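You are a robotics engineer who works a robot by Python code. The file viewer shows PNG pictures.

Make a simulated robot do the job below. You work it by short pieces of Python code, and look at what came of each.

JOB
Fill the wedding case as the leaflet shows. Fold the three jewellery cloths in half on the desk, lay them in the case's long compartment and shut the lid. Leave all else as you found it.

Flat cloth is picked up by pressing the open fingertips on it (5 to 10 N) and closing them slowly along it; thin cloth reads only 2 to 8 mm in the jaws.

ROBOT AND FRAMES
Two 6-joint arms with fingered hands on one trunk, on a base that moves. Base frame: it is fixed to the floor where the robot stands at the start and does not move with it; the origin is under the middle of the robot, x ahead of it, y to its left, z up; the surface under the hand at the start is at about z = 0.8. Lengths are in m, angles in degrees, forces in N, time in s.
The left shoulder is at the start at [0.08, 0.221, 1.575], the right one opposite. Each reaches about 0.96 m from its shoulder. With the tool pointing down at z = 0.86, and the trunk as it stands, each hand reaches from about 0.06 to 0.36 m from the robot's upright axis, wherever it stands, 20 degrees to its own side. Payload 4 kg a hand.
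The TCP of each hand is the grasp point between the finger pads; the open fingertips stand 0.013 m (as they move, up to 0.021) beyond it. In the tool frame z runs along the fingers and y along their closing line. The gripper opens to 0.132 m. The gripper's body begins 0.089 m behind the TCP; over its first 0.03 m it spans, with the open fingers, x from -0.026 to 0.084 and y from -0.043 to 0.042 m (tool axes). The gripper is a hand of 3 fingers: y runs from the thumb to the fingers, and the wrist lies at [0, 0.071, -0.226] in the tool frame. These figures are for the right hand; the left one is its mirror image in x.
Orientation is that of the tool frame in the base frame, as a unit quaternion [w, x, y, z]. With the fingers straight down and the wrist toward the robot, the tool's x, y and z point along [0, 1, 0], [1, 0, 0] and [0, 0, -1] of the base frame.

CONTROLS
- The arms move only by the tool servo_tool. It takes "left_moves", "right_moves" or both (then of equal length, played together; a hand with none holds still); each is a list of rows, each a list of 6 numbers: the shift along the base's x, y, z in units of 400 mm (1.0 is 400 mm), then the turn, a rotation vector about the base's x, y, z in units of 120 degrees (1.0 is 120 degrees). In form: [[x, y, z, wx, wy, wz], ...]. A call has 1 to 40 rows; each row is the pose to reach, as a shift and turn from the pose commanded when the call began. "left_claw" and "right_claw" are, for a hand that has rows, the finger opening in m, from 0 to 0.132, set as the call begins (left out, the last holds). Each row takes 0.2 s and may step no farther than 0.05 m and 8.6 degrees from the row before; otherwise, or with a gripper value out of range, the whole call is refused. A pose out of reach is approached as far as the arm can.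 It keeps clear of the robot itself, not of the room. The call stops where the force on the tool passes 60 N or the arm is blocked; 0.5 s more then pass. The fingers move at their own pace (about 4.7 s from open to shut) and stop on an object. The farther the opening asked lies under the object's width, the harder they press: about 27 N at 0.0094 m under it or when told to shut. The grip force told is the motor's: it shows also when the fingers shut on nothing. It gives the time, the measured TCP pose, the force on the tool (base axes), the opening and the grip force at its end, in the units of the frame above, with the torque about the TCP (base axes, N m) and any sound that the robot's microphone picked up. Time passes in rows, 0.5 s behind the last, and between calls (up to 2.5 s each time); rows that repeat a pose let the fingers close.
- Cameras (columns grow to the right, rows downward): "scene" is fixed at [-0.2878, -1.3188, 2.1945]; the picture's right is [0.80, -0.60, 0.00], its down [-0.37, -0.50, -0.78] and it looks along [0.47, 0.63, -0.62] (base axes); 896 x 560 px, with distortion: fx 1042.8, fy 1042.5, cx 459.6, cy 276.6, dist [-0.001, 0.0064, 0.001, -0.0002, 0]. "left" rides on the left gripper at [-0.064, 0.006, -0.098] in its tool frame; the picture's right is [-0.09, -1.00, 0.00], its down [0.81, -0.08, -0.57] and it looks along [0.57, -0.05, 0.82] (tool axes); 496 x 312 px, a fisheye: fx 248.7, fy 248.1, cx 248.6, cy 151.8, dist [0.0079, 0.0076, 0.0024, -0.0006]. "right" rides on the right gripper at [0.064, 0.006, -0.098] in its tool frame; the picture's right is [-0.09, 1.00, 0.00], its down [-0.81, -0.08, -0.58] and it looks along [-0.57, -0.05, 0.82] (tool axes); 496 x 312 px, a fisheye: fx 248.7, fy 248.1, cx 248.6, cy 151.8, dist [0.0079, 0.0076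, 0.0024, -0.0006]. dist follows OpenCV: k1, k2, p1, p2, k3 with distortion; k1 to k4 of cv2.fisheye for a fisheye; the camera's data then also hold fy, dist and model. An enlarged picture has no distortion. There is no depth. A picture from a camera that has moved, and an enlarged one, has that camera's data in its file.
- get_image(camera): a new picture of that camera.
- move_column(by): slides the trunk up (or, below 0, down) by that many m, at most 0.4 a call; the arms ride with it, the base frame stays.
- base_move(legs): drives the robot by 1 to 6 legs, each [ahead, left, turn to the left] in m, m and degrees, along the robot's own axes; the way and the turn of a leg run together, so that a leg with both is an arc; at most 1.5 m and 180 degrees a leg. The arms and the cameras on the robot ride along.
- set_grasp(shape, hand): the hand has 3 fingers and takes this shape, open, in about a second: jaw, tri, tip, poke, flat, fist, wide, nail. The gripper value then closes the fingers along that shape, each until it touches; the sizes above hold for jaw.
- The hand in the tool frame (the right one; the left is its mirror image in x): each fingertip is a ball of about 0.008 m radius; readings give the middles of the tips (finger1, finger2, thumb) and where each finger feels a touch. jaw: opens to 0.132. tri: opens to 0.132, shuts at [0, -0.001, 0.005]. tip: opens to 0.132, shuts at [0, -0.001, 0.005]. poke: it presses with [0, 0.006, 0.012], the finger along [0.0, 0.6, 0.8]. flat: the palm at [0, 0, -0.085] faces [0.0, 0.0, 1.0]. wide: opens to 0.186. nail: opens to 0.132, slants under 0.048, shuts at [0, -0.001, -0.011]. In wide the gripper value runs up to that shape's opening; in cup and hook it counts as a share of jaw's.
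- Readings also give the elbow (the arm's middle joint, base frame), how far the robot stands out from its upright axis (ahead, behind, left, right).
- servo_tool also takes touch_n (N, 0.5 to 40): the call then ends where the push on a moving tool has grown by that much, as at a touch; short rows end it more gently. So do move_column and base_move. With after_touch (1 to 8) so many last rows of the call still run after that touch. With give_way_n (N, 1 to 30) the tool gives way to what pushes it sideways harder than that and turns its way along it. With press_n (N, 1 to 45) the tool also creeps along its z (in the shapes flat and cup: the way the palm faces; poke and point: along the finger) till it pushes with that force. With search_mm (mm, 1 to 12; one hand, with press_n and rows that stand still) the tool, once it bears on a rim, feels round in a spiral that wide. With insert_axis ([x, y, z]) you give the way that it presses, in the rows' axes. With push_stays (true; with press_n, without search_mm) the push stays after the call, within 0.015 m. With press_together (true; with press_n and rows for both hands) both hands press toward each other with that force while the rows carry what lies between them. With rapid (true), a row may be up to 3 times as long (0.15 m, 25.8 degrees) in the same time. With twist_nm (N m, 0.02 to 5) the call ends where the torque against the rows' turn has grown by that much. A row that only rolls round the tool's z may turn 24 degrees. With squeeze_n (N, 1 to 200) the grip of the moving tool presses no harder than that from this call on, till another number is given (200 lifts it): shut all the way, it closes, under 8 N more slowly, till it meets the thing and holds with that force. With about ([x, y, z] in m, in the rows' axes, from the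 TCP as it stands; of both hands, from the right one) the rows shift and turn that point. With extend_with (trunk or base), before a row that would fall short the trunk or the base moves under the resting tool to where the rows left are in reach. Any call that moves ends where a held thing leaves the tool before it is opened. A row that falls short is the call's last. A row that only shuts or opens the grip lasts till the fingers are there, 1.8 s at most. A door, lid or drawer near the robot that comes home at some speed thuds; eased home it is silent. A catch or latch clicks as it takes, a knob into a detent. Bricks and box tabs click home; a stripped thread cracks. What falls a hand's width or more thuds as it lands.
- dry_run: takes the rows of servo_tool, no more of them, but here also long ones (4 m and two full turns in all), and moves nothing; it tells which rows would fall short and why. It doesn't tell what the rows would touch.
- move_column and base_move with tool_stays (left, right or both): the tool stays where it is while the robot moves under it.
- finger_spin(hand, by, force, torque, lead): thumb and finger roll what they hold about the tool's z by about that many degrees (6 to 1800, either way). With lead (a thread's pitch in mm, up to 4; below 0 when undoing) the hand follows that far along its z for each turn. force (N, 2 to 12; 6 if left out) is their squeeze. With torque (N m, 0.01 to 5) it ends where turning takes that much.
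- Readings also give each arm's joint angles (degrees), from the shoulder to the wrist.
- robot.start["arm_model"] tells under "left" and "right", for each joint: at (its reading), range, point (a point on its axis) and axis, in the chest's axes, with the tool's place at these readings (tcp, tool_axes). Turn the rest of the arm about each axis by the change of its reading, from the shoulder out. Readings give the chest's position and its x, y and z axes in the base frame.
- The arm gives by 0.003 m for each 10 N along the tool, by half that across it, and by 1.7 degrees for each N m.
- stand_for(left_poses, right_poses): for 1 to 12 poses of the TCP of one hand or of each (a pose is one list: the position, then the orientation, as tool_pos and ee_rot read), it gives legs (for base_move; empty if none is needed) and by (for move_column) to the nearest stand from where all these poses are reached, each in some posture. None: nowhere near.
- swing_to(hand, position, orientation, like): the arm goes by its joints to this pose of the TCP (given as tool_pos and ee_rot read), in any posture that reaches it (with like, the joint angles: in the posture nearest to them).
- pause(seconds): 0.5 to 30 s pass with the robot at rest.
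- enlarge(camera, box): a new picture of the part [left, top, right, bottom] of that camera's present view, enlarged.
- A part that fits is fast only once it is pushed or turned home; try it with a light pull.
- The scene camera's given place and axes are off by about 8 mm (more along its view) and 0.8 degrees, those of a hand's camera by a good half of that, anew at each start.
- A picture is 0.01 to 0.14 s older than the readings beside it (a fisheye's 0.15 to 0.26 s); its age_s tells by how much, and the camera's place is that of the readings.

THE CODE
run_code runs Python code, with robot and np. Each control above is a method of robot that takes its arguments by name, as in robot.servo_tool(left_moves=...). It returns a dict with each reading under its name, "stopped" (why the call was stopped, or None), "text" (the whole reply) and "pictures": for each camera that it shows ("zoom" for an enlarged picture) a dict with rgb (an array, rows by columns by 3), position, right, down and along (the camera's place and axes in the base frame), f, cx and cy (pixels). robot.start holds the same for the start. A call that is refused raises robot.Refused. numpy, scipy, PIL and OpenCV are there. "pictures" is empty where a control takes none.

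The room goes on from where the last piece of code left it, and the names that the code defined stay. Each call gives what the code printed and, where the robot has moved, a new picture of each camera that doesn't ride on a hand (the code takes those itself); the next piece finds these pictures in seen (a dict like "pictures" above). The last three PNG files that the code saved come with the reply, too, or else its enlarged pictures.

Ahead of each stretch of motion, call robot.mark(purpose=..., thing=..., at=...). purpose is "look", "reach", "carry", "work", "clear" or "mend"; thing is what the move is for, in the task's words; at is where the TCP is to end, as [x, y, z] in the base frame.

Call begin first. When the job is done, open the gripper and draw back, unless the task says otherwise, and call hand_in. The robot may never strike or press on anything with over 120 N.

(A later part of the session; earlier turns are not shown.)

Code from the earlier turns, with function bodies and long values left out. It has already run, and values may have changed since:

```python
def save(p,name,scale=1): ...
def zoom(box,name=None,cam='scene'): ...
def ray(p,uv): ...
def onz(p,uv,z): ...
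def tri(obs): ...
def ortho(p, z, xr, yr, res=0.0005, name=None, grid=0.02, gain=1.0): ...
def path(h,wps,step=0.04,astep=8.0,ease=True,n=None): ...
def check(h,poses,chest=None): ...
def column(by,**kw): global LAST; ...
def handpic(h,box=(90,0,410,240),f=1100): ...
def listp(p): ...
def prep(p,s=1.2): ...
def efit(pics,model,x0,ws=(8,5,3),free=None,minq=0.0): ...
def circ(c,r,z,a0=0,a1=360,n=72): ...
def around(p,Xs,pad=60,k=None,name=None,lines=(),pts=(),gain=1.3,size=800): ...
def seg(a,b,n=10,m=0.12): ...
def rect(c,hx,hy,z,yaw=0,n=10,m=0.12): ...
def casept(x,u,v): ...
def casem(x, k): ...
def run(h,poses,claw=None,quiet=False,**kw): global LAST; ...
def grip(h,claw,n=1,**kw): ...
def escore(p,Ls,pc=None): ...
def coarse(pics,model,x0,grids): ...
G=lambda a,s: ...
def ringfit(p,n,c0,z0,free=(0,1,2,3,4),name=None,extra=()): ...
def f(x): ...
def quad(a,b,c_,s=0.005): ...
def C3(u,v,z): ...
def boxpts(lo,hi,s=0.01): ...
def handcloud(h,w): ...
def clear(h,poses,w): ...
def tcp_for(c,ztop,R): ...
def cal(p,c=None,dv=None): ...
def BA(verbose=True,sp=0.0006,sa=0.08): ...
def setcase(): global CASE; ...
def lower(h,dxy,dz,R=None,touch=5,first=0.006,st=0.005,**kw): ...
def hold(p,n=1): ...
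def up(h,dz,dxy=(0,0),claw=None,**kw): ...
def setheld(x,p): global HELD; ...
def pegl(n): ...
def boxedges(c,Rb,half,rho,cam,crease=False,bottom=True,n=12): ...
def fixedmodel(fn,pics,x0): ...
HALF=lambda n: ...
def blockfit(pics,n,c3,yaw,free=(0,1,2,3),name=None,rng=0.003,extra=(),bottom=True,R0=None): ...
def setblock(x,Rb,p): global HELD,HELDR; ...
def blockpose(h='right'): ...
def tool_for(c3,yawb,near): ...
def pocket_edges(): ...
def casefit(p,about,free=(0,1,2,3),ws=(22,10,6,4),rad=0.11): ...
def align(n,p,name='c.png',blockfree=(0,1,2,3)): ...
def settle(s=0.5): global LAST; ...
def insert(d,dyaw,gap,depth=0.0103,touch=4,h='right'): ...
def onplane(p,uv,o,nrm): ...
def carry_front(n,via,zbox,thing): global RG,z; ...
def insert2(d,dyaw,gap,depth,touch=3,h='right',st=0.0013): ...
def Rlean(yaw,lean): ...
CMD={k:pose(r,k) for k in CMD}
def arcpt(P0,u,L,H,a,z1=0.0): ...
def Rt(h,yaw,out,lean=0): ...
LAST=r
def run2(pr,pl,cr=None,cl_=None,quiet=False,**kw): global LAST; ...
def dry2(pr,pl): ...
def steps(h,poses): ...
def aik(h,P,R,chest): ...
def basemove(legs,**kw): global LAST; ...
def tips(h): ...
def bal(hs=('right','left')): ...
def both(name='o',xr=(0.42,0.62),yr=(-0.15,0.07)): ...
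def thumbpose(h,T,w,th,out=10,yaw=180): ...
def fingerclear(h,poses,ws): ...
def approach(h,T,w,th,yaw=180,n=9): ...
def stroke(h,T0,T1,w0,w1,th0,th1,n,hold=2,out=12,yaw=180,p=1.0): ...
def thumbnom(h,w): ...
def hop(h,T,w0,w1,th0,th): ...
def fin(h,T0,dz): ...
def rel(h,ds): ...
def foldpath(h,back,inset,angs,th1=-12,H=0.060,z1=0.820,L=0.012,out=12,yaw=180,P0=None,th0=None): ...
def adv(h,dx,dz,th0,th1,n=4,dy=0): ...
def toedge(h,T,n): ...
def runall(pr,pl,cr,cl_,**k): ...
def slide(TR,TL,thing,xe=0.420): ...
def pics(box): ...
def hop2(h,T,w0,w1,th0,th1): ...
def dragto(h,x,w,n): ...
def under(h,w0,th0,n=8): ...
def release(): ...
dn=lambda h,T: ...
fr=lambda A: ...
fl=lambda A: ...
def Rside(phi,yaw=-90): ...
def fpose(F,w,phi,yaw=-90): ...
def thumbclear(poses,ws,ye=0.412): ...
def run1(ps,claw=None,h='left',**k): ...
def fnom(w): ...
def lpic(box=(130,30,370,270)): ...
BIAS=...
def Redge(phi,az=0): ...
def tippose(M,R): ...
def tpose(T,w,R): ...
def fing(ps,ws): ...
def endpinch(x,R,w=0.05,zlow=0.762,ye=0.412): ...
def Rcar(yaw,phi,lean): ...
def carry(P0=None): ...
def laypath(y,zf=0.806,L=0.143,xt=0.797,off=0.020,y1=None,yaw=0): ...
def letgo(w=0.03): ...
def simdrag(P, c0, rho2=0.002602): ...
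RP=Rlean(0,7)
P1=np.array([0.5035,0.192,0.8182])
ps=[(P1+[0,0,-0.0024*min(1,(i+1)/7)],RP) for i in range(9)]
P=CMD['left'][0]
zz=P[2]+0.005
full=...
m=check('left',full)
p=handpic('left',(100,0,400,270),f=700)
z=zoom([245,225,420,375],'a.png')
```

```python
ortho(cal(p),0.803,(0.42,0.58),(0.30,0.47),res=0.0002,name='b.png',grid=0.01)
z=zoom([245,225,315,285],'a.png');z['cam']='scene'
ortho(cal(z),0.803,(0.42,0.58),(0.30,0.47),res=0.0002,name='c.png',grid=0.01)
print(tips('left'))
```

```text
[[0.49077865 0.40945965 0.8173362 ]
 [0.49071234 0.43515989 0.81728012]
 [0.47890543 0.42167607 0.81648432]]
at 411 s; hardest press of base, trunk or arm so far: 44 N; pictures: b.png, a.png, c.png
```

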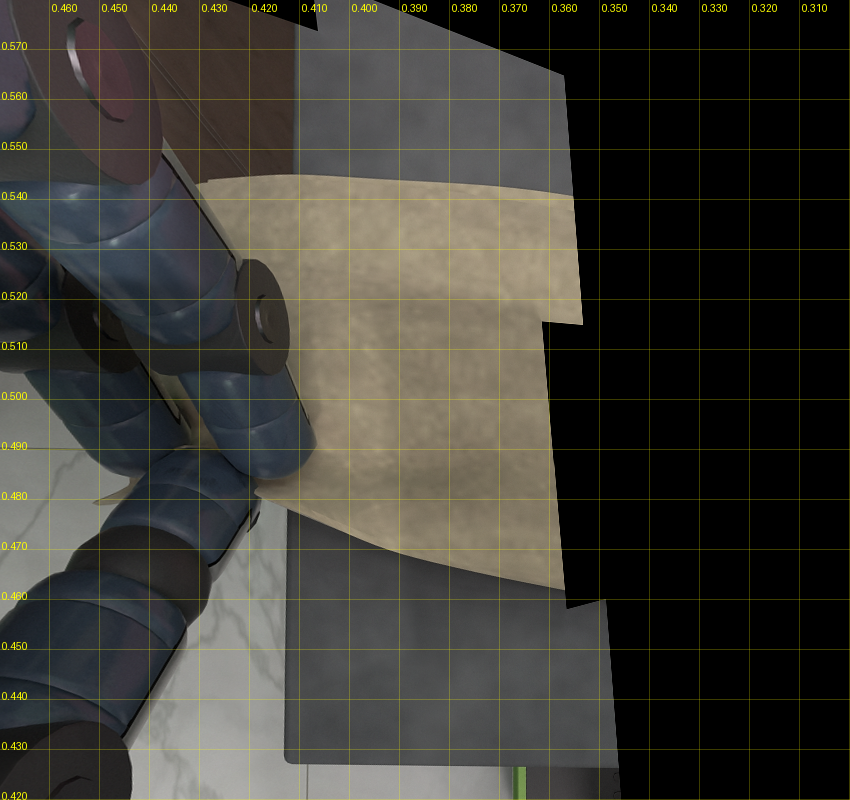

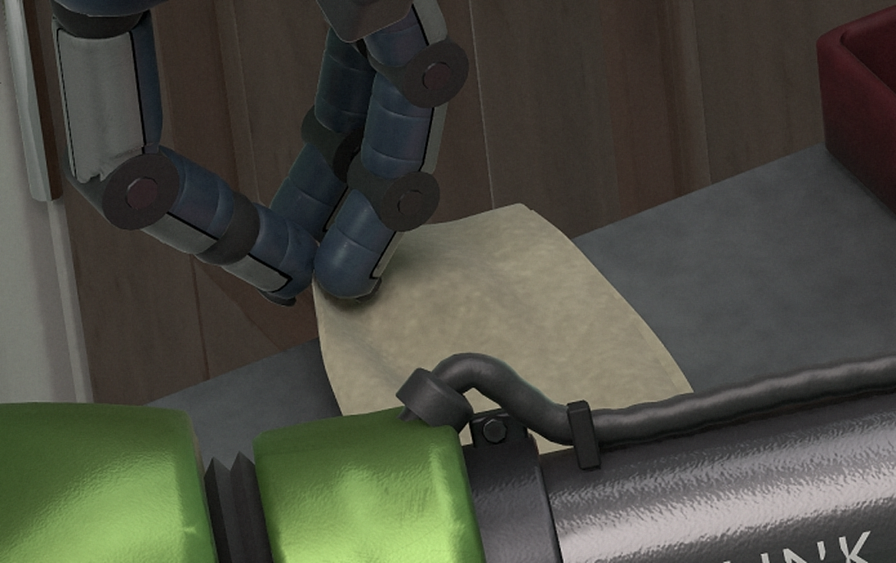

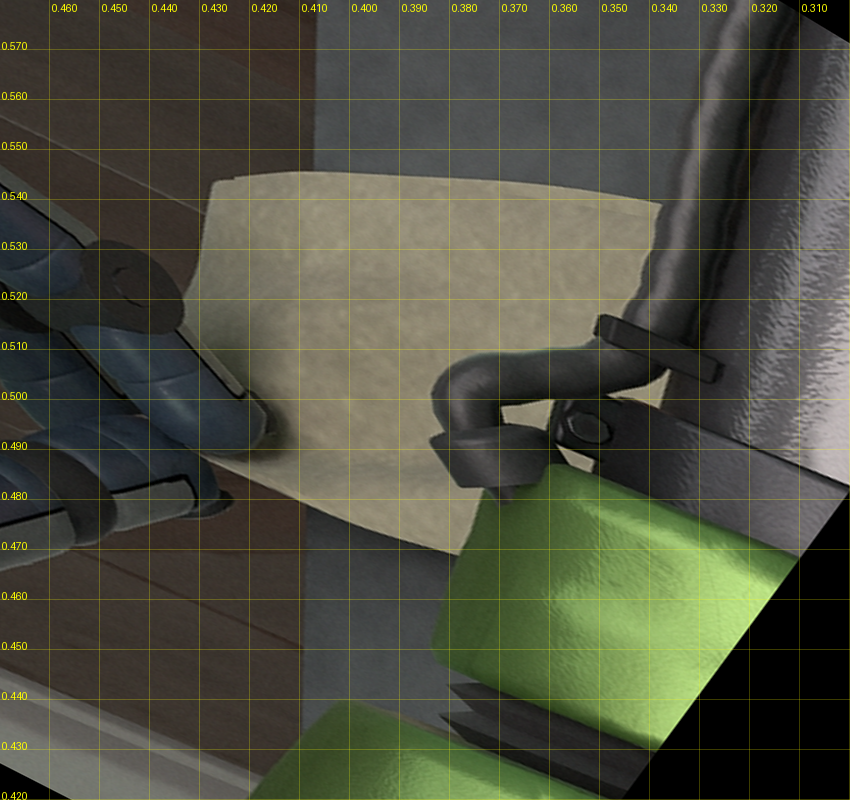

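```python
P=CMD['left'][0]
r=run1([(P+[-0.001,0.004,-0.001],RP),(P+[-0.002,0.007,-0.003],RP)])
robot.mark(purpose='reach',thing='end of the folded beige cloth',at=[0.515,0.455,0.86])
P=CMD['left'][0]
pre=[(P+[0,0,dz],RP) for dz in (0.0,0.001,0.003,0.007)]
C0=CMD['left'];CMD['left']=pre[-1]
sw=path('left',[(P+[0.004,0.004,0.025],Rcar(-14,8,10)),((0.503,0.447,0.862),Rcar(-58,28,9)),((0.515,0.455,0.86),Rside(40,-100))],step=0.03)
CMD['left']=C0
ps=pre+sw
m=check('left',ps);print(steps('left',ps));print([round(aik('left',P_,R_,LAST['chest position'])[1]) for P_,R_ in ps])
```

```text
None grip 8.1 open 0.0 t 412.2 []
rows 18 min margin 3.5 at 3 [  10.   -5.    0.   83.   -6. -111.  -10.] end [  30.   -2.    0.   84.    4.  -77. -128.] max dq 10.0
(np.float64(0.0095), np.float64(8.08))
[5, 5, 4, 4, 4, 5, 7, 9, 12, 15, 18, 22, 25, 29, 32, 35, 37, 38]
at 412 s; hardest press of base, trunk or arm so far: 44 N; pictures: scene
```

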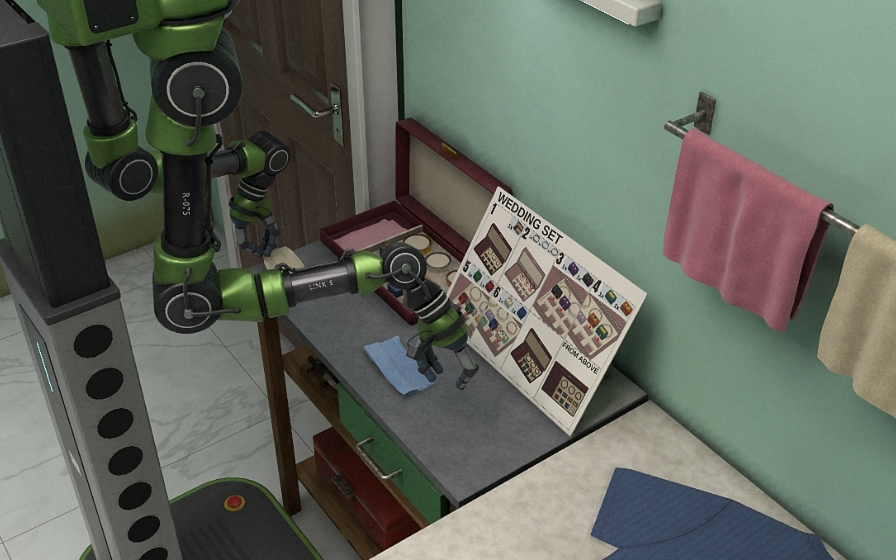

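```python
r=run1(ps,0.05)
p=handpic('left',(100,0,400,270),f=700);save(p,'l1.png')
ortho(cal(p),0.803,(0.42,0.58),(0.30,0.47),res=0.0002,name='b.png',grid=0.01)
z=zoom([245,225,315,285],'a.png');z['cam']='scene'
```

```text
None grip 0.1 open 0.049 t 417.0 []
at 417 s; hardest press of base, trunk or arm so far: 44 N; pictures: scene, l1.png, b.png, a.png
```

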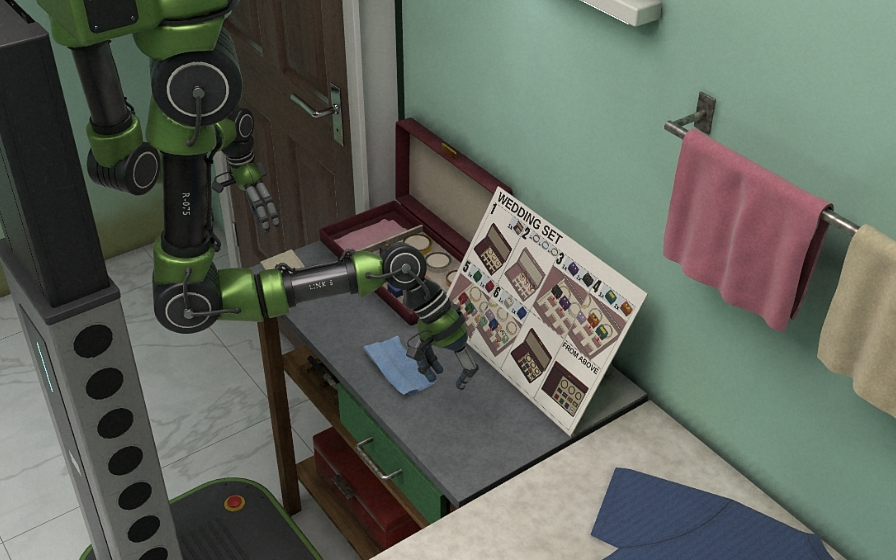

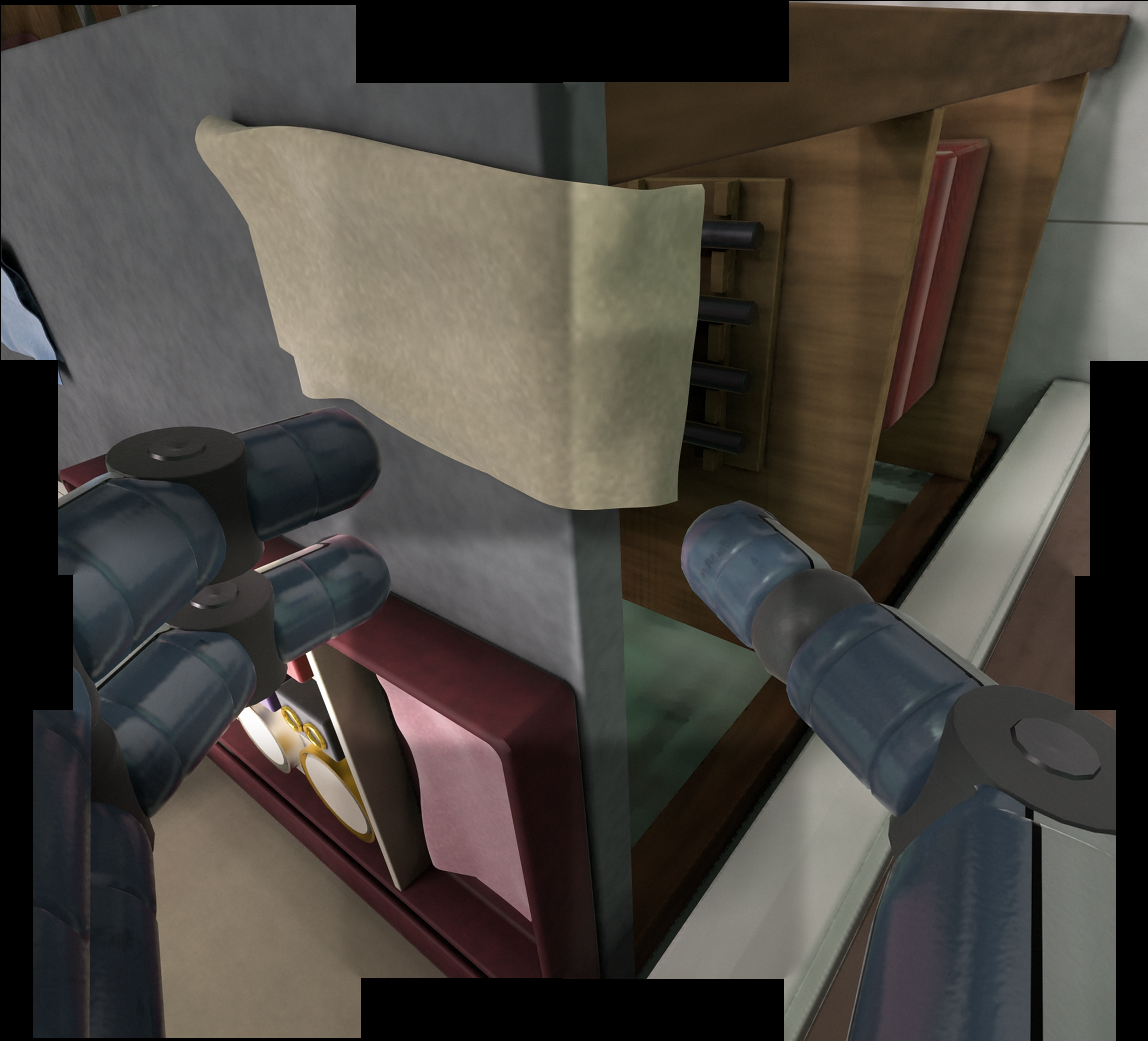

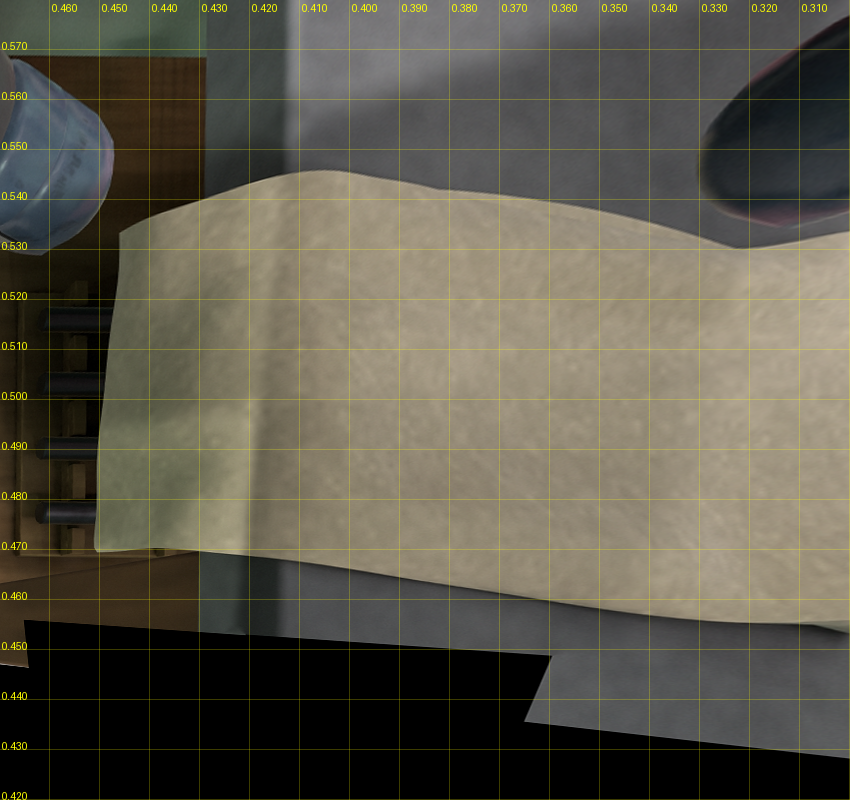

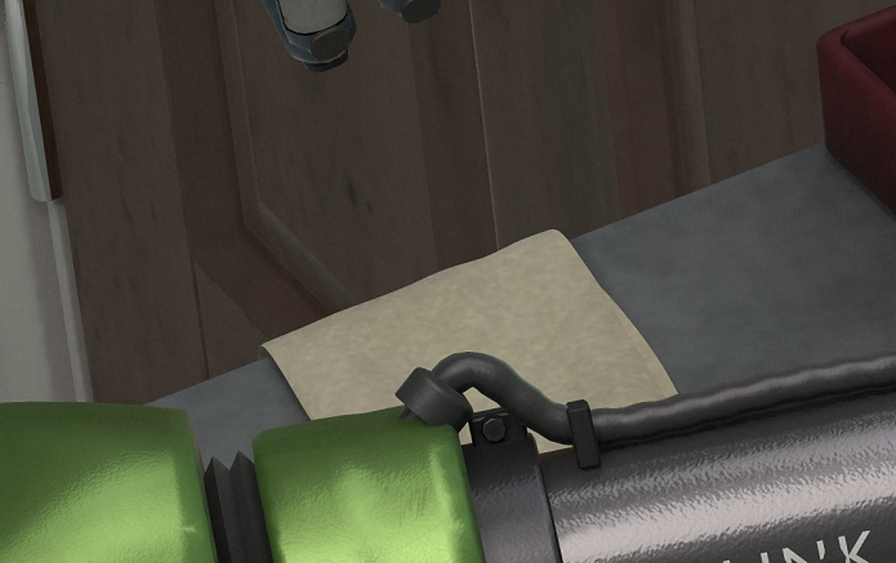

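```python
RE=Redge(55,-9);ME=np.array([0.508,0.428,0.799])
robot.mark(purpose='reach',thing='end of the folded beige cloth',at=list(ME))
pp=tippose(ME+[0.004,0.028,-0.001],RE)
ps=path('left',[(pp[0]+[0.001,0.002,0.028],Redge(49,-9)),pp],step=0.02)
m=check('left',ps);print(steps('left',ps));assert m>1
r=run1(ps,0.055)
p=handpic('left',(130,30,370,270),f=800);save(p,'l1.png')
print(np.round(tips('left'),4),cal(p)['position'])
```

```text
rows 4 min margin 24.9 at 3 [  34.   14.    0.   47.   11.  -72. -138.] end [  34.   14.    0.   47.   11.  -72. -138.] max dq 14.0
(np.float64(0.021), np.float64(7.43))
None grip 0.1 open 0.0543 t 418.3 []
[[0.4968 0.438  0.8269]
 [0.521  0.4343 0.8267]
 [0.5151 0.4774 0.7678]] [0.46379823 0.54670943 0.85464395]
at 418 s; hardest press of base, trunk or arm so far: 44 N; pictures: scene, l1.png
```

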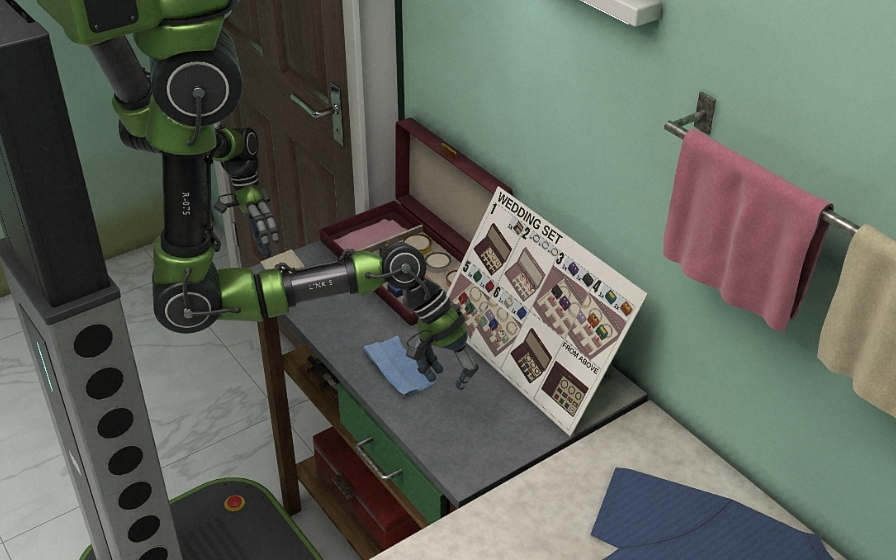

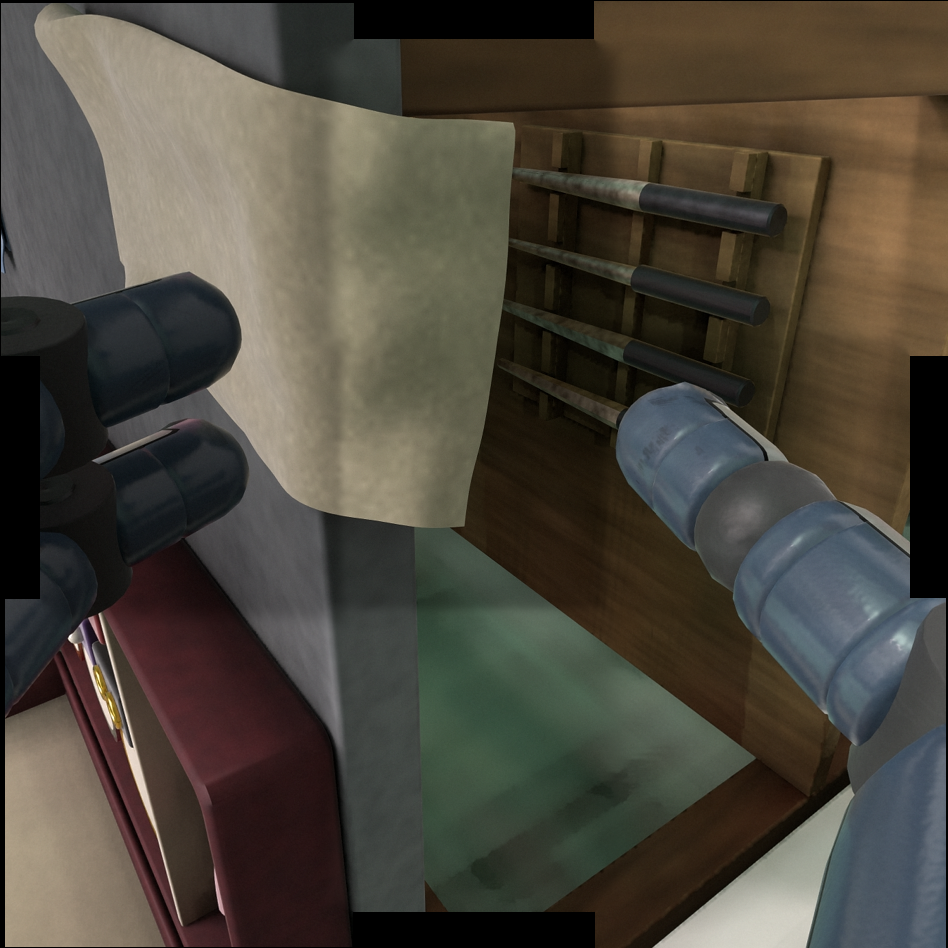

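```python
pc=cal(p);P_,R_=p['tool'];ct=R_.T@(pc['position']-P_)
c1=np.array([0.515,0.455,0.86])+Rside(40,-100)@ct
def tri2(o1,d1,o2,d2):
    A=np.zeros((3,3));b=np.zeros(3)
    for o,d in ((o1,d1),(o2,d2)):
        d=d/np.linalg.norm(d);M=np.eye(3)-np.outer(d,d);A+=M;b+=M@o
    return np.linalg.solve(A,b)
for g,uv in (((0.4695,0.4507),(514,124)),((0.533,0.446),(464,526))):
    print(tri2(c1,np.r_[g,0.803]-c1,pc['position'],ray(pc,uv)[0]))
A,B,ws=endpinch(0.507,RE,w=0.054,zlow=0.759)
print(check('left',A+B),steps('left',A+B))
print([np.round(P+R@np.array([0,0.054/2+.008,.005]),3) for P,R in A])
print([np.round(P+R@np.array([0,w/2+.008,.005]),3) for (P,R),w in zip(B,ws)])
print([np.round(P+R@np.array([0,-w/2-.009,.004]),3) for (P,R),w in zip(B,ws)])
```

```text
[0.47498341 0.42327829 0.75698348]
[0.55427214 0.42469171 0.76944819]
rows 18 min margin 23.4 at 0 [  33.   14.    0.   45.   12.  -71. -137.] end [  30.    8.    0.   59.   12.  -77. -133.] max dq 3.0
23.35975188270738 (np.float64(0.0136), np.float64(0.28))
[array([0.509, 0.429, 0.821]), array([0.507, 0.417, 0.817]), array([0.505, 0.403, 0.817]), array([0.503, 0.392, 0.817]), array([0.502, 0.385, 0.817])]
[array([0.502, 0.385, 0.822]), array([0.502, 0.388, 0.823]), array([0.503, 0.392, 0.824]), array([0.503, 0.395, 0.824]), array([0.504, 0.398, 0.824]), array([0.504, 0.401, 0.824]), array([0.505, 0.405, 0.823]), array([0.505, 0.408, 0.822]), array([0.506, 0.411, 0.821]), array([0.506, 0.414, 0.821]), array([0.506, 0.417, 0.819]), array([0.506, 0.417, 0.819]), array([0.506, 0.417, 0.819])]
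[array([0.508, 0.426, 0.764]), array([0.508, 0.426, 0.77 ]), array([0.508, 0.426, 0.776]), array([0.508, 0.426, 0.78 ]), array([0.508, 0.426, 0.785]), array([0.508, 0.426, 0.789]), array([0.508, 0.427, 0.793]), array([0.508, 0.427, 0.797]), array([0.508, 0.427, 0.801]), array([0.508, 0.427, 0.804]), array([0.508, 0.427, 0.806]), array([0.508, 0.427, 0.806]), array([0.508, 0.427, 0.806])]
at 418 s; hardest press of base, trunk or arm so far: 44 N; pictures: none, as the robot has not moved
```

```python
print(onz(pc,[(124,263),(45,8)],0.802))
# desk underside edge and top edge
for uv in ((402,105),(415,530),(283,85),(325,515)):
    d=ray(pc,uv)[0];o=pc['position'];t=(0.412-o[1])/d[1];print(uv,np.round(o+d*t,4))
def scoop(x,R,w0=0.074):
    T0=thumbnom('left',w0)
    A=path('left',[tpose((T0[0]-0.002,0.458,0.747),w0,R),tpose((x,0.430,0.744),w0,R),tpose((x-0.002,0.408,0.745),w0,R)],n=7)
    K=[(0.409,0.750),(0.413,0.755),(0.419,0.759),(0.425,0.764),(0.431,0.770),(0.435,0.776),(0.438,0.783),(0.439,0.790),(0.438,0.795),(0.436,0.799),(0.435,0.802),(0.434,0.804),(0.434,0.806),(0.434,0.806),(0.434,0.806),(0.434,0.806)]
    ws=list(np.clip(w0-0.0056*np.arange(len(K)),0,None))
    B=[tpose((x+0.16*(y-0.426),y,z_),w,R) for (y,z_),w in zip(K,ws)]
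    return A,B,ws
A,B,ws=scoop(0.510,RE)
print(check('left',A+B),steps('left',A+B))
print([np.round(P+R@np.array([0,0.074/2+.008,.005]),3) for P,R in A])
print([np.round(P+R@np.array([0,w/2+.008,.005]),3) for (P,R),w in zip(B,ws)])
```

```text
[[0.51527744 0.30515124 0.802     ]
 [0.45238558 0.27325614 0.802     ]]
(402, 105) [0.4717 0.412  0.7735]
(415, 530) [0.5598 0.412  0.7743]
(283, 85) [0.4681 0.412  0.7957]
(325, 515) [0.5484 0.412  0.7959]
rows 23 min margin 23.3 at 1 [  32.   14.    0.   45.   12.  -70. -136.] end [  31.    9.    0.   57.   12.  -76. -134.] max dq 2.0
23.269438285639346 (np.float64(0.0136), np.float64(0.24))
[array([0.508, 0.424, 0.83 ]), array([0.506, 0.412, 0.823]), array([0.505, 0.399, 0.82 ]), array([0.503, 0.386, 0.818]), array([0.501, 0.372, 0.818]), array([0.5  , 0.362, 0.818]), array([0.5  , 0.356, 0.819])]
[array([0.499, 0.357, 0.824]), array([0.5  , 0.364, 0.824]), array([0.502, 0.373, 0.824]), array([0.503, 0.382, 0.824]), array([0.505, 0.391, 0.826]), array([0.506, 0.399, 0.827]), array([0.507, 0.405, 0.829]), array([0.507, 0.409, 0.832]), array([0.508, 0.411, 0.832]), array([0.508, 0.412, 0.832]), array([0.508, 0.414, 0.83 ]), array([0.509, 0.417, 0.828]), array([0.509, 0.42 , 0.825]), array([0.51 , 0.423, 0.82 ]), array([0.51 , 0.424, 0.819]), array([0.51 , 0.424, 0.819])]
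at 418 s; hardest press of base, trunk or arm so far: 44 N; pictures: none, as the robot has not moved
```

```python
r=run1(A,0.074)
bal(('left',))
p=handpic('left',(130,30,370,270),f=800);save(p,'l1.png')
print(np.round(tips('left'),4))
```

```text
None grip 0.3 open 0.0743 t 420.0 []
left F [-1.1 -0.7 -2.1] cop rel TCP mm [ 245. -242.] tips rel [[-17.4, -28.1, 19.7], [6.6, -32.1, 20.0], [3.8, 21.5, -54.7]] open 0.0743
[]
[[0.4866 0.3572 0.8197]
 [0.5106 0.3532 0.82  ]
 [0.5078 0.4068 0.7453]]
at 420 s; hardest press of base, trunk or arm so far: 44 N; pictures: scene, l1.png
```

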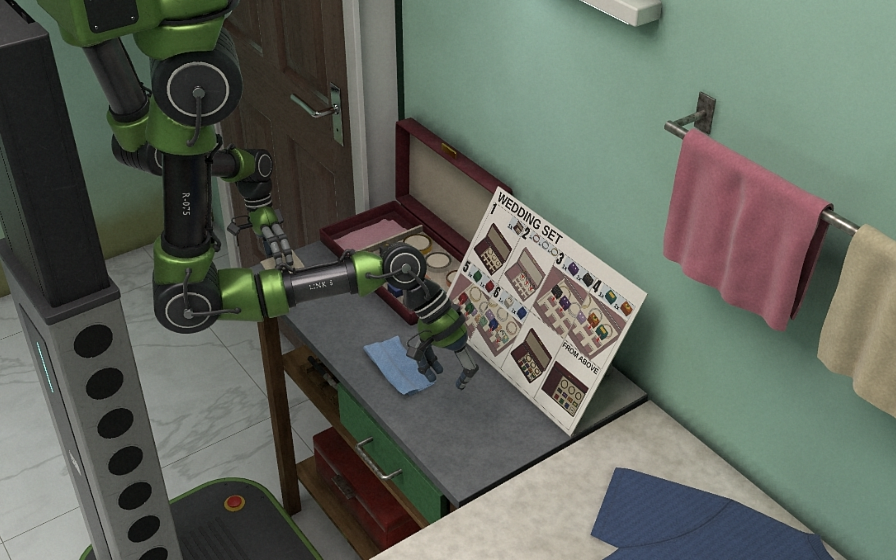

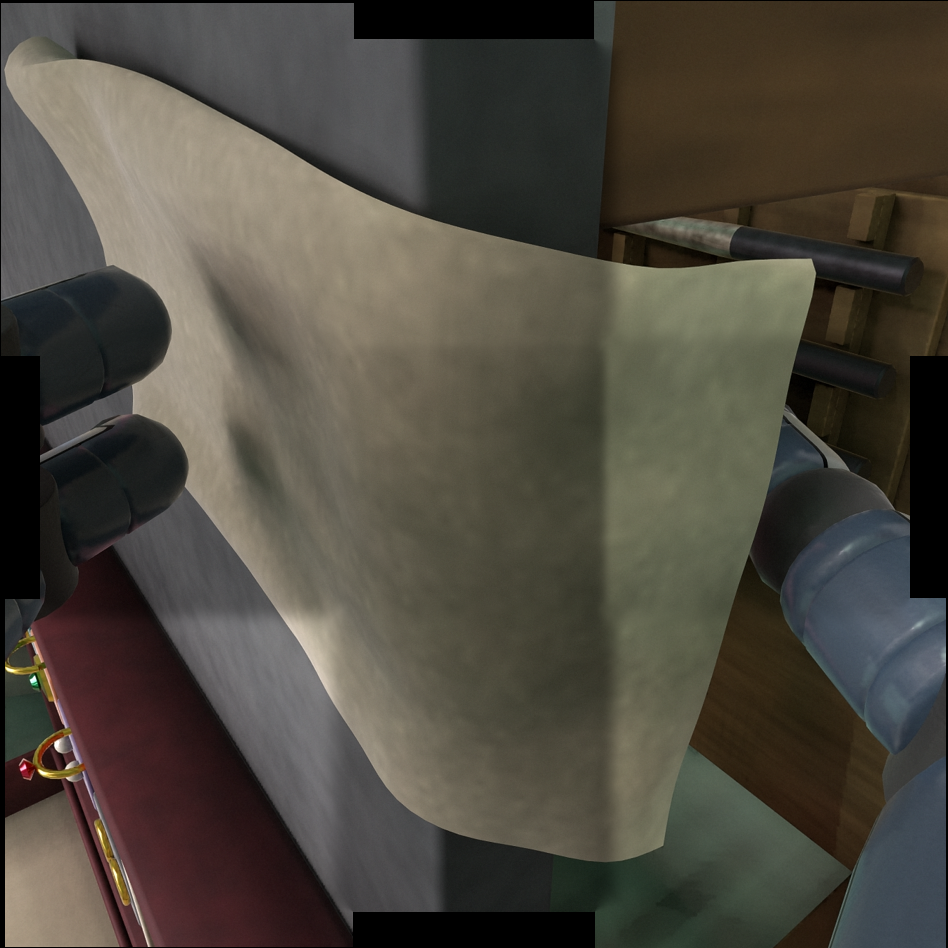

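```python
r=run1(B[:9],ws[8],squeeze_n=7)
bal(('left',))
p=handpic('left',(130,30,370,270),f=800);save(p,'l1.png')
z=zoom([245,225,315,285],'a.png');z['cam']='scene'
print(np.round(tips('left'),4))
```

```text
None grip 0.1 open 0.0292 t 422.4 []
left F [-1.4 -1.7 -2.5] cop rel TCP mm [383. -47.] tips rel [[-14.9, -14.6, 31.4], [9.2, -18.8, 32.5], [1.2, 9.4, -5.9]] open 0.0292
[]
[[0.4959 0.4132 0.8314]
 [0.52   0.409  0.8325]
 [0.512  0.4372 0.7941]]
at 422 s; hardest press of base, trunk or arm so far: 44 N; pictures: scene, l1.png, a.png
```

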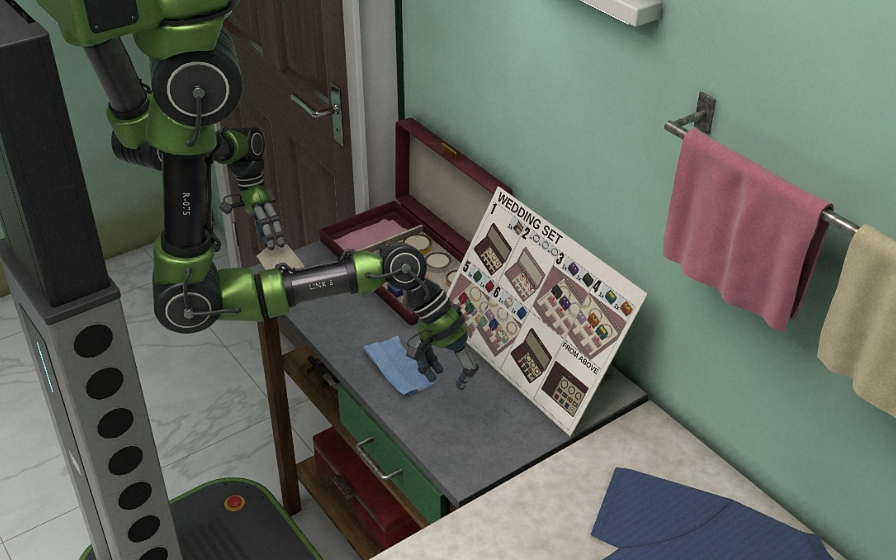

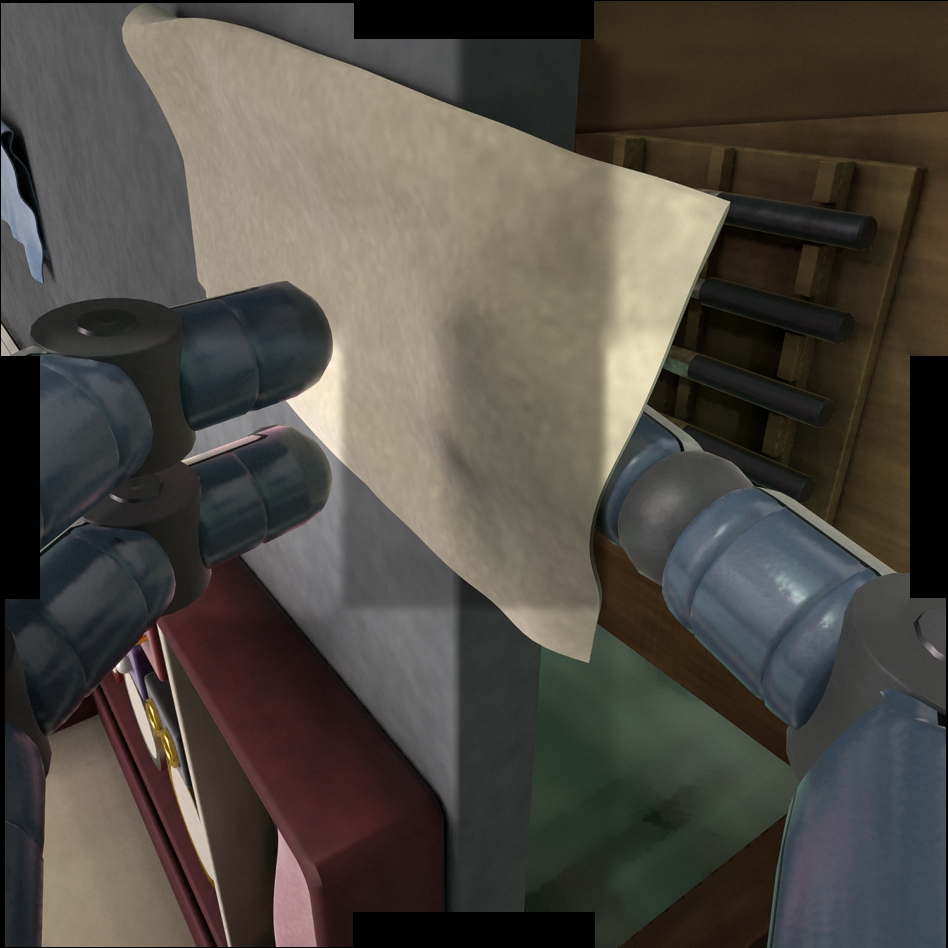

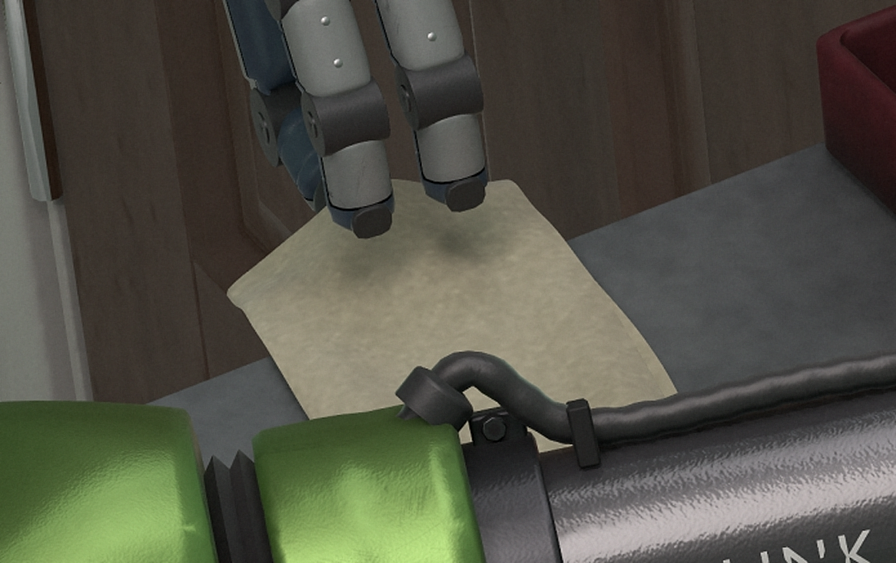

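```python
B2=[tpose((0.5118,y,z_),w,RE) for (y,z_),w in zip([(0.437,0.798),(0.4365,0.801),(0.436,0.803),(0.436,0.804),(0.436,0.805),(0.436,0.805),(0.436,0.805)],[0.024,0.018,0.013,0.007,0.002,0,0])]
r=run1(B2,0.0,squeeze_n=7)
bal(('left',))
lpic()
z=zoom([245,225,315,285],'a.png');z['cam']='scene'
ps=carry();check('left',ps);print(steps('left',ps),np.round([p[0] for p in ps],3));clear('left',ps,0.0)
```

```text
None grip 7.1 open 0.0 t 424.3 []
left F [-1.1 -1.8 -1.9] cop rel TCP mm [331.  90.] tips rel [[-13.0, -5.7, 16.0], [10.8, -11.0, 16.1], [-0.3, -1.5, 6.7]] open 0.0
[]
rows 18 min margin 3.2 at 14 [  -5.    4.    0.  102.   -8. -112.  -13.] end [  -4.   12.    0.   91.    1. -110.    4.] max dq 13.0
(np.float64(0.0309), np.float64(7.4)) [[0.512 0.431 0.835]
 [0.513 0.424 0.865]
 [0.516 0.412 0.892]
 [0.519 0.397 0.916]
 [0.524 0.384 0.936]
 [0.531 0.375 0.953]
 [0.542 0.367 0.969]
 [0.554 0.36  0.981]
 [0.567 0.356 0.989]
 [0.581 0.353 0.993]
 [0.595 0.35  0.996]
 [0.611 0.348 0.998]
 [0.628 0.346 0.999]
 [0.646 0.345 1.   ]
 [0.665 0.344 1.   ]
 [0.687 0.344 0.998]
 [0.705 0.343 0.996]
 [0.715 0.343 0.995]]
clearance mm {}
at 431 s; hardest press of base, trunk or arm so far: 44 N; pictures: scene, l1.png, a.png
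```

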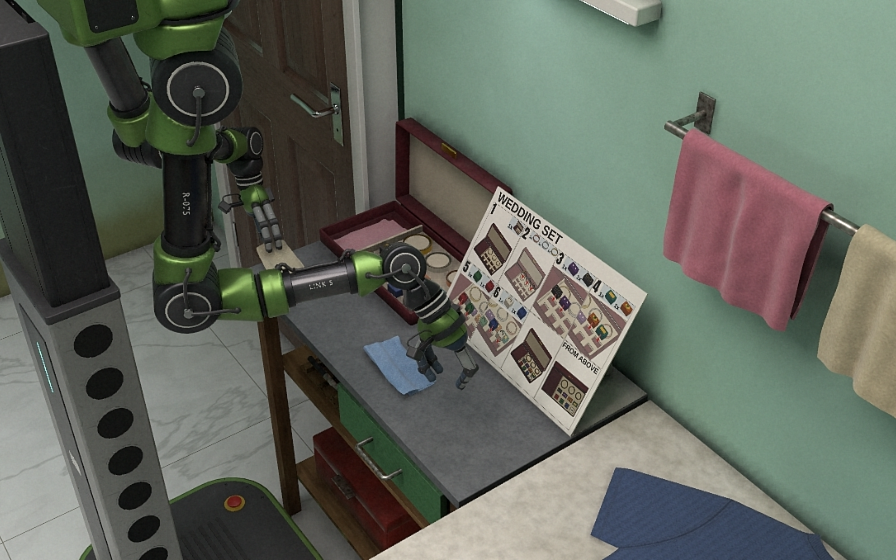

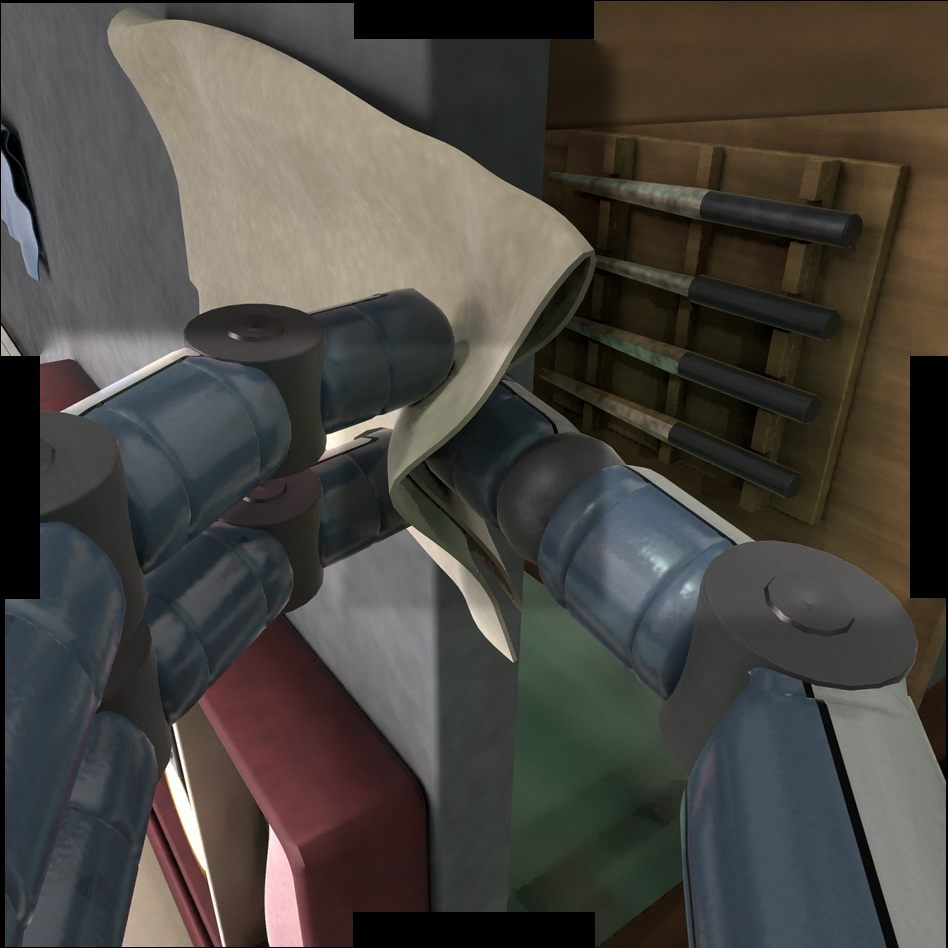

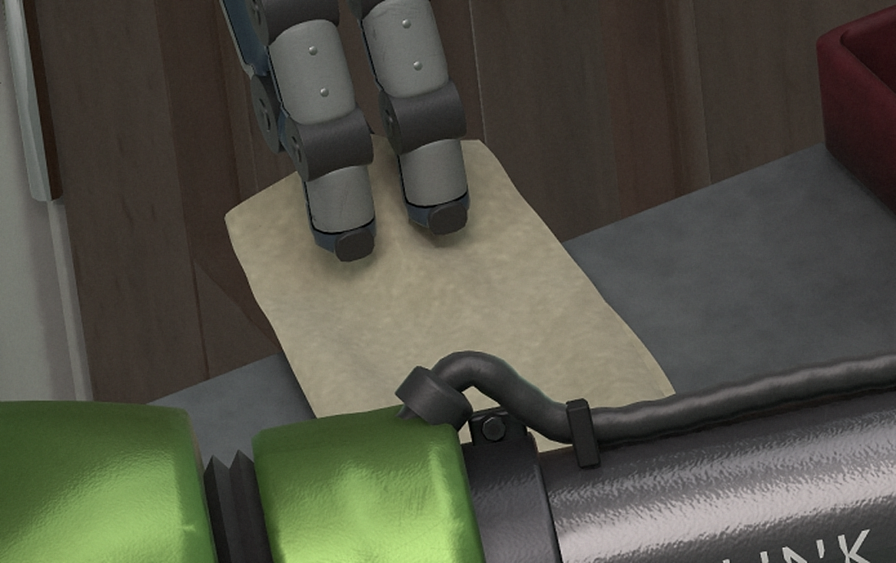

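```python
robot.mark(purpose='carry',thing='folded beige cloth',at=[0.66,0.35,0.85])
r=run1(ps)
z=zoom([340,140,430,240],'a.png');z['cam']='scene'
p=handpic('left',(100,30,400,300),f=700);save(p,'l1.png')
print(CMD['left'][0])
```

```text
None grip 7.0 open 0.0 t 435.5 []
[0.7153 0.343  0.9947]
at 445 s; hardest press of base, trunk or arm so far: 44 N; pictures: scene, a.png, l1.png
```

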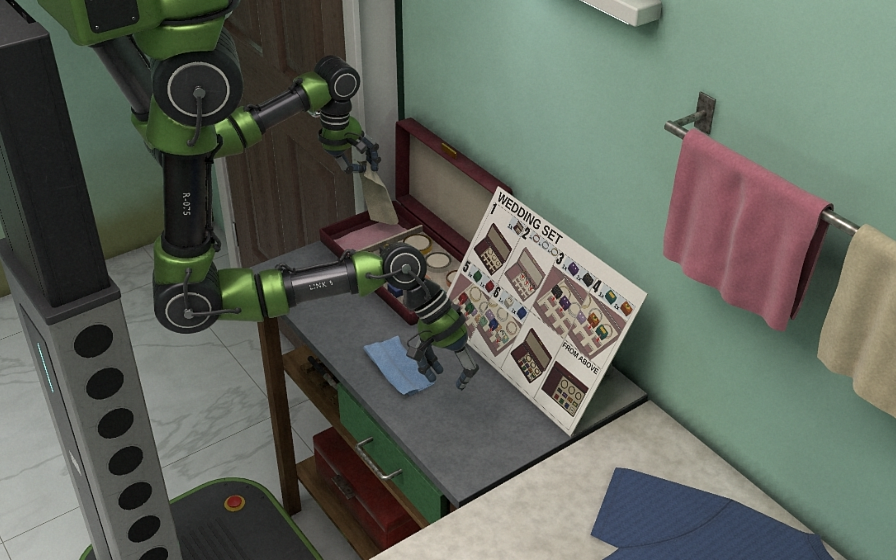

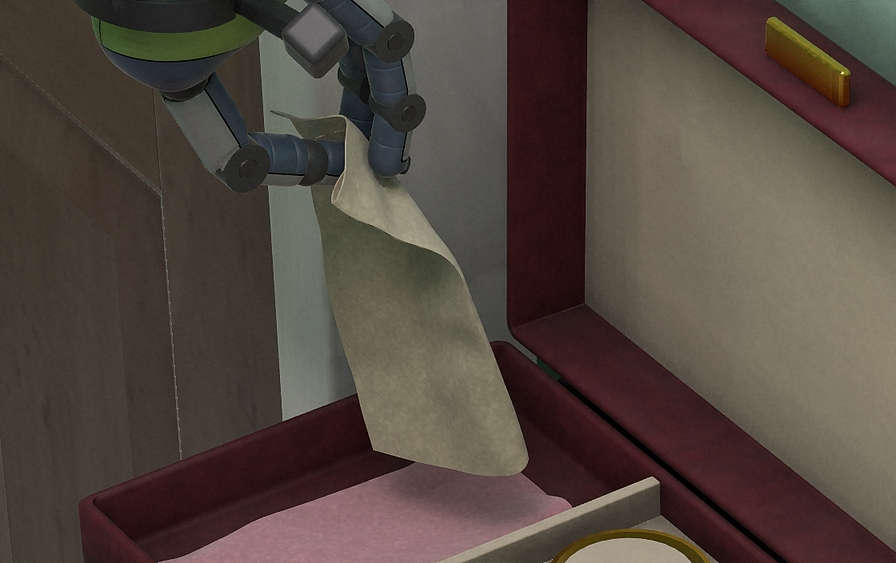

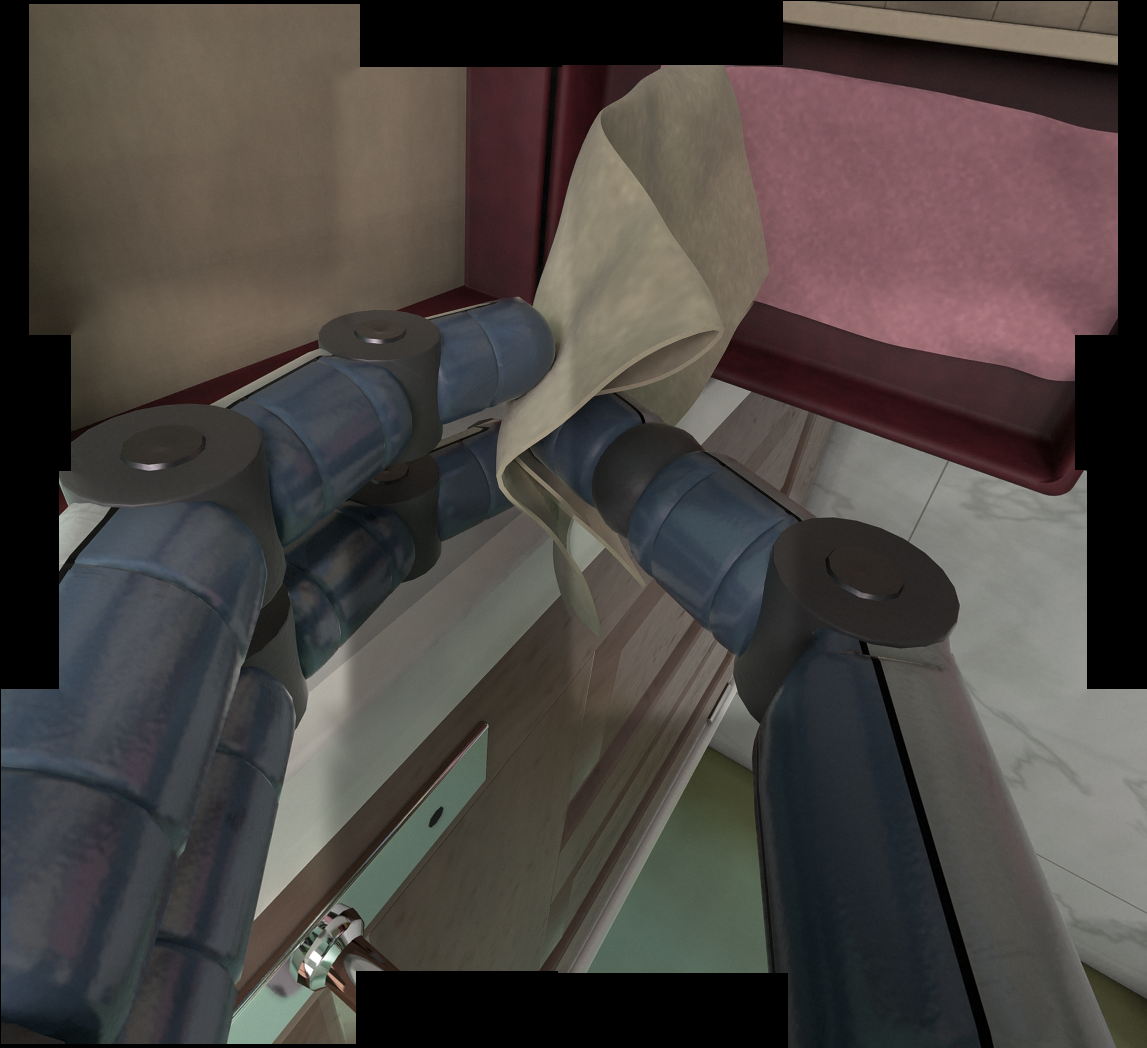

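```python
zc=cal(z)
print(tri([(zc,(373,449)),(cal(p),(769,272))]))
p2=handpic('left',(200,0,360,110),f=1100);save(p2,'l1.png')
```

```text
(array([0.72506533, 0.3581399 , 0.84005278]), [np.float64(0.0001323009927166711), np.float64(0.0001323009927165747)])
at 450 s; hardest press of base, trunk or arm so far: 44 N; pictures: l1.png
```

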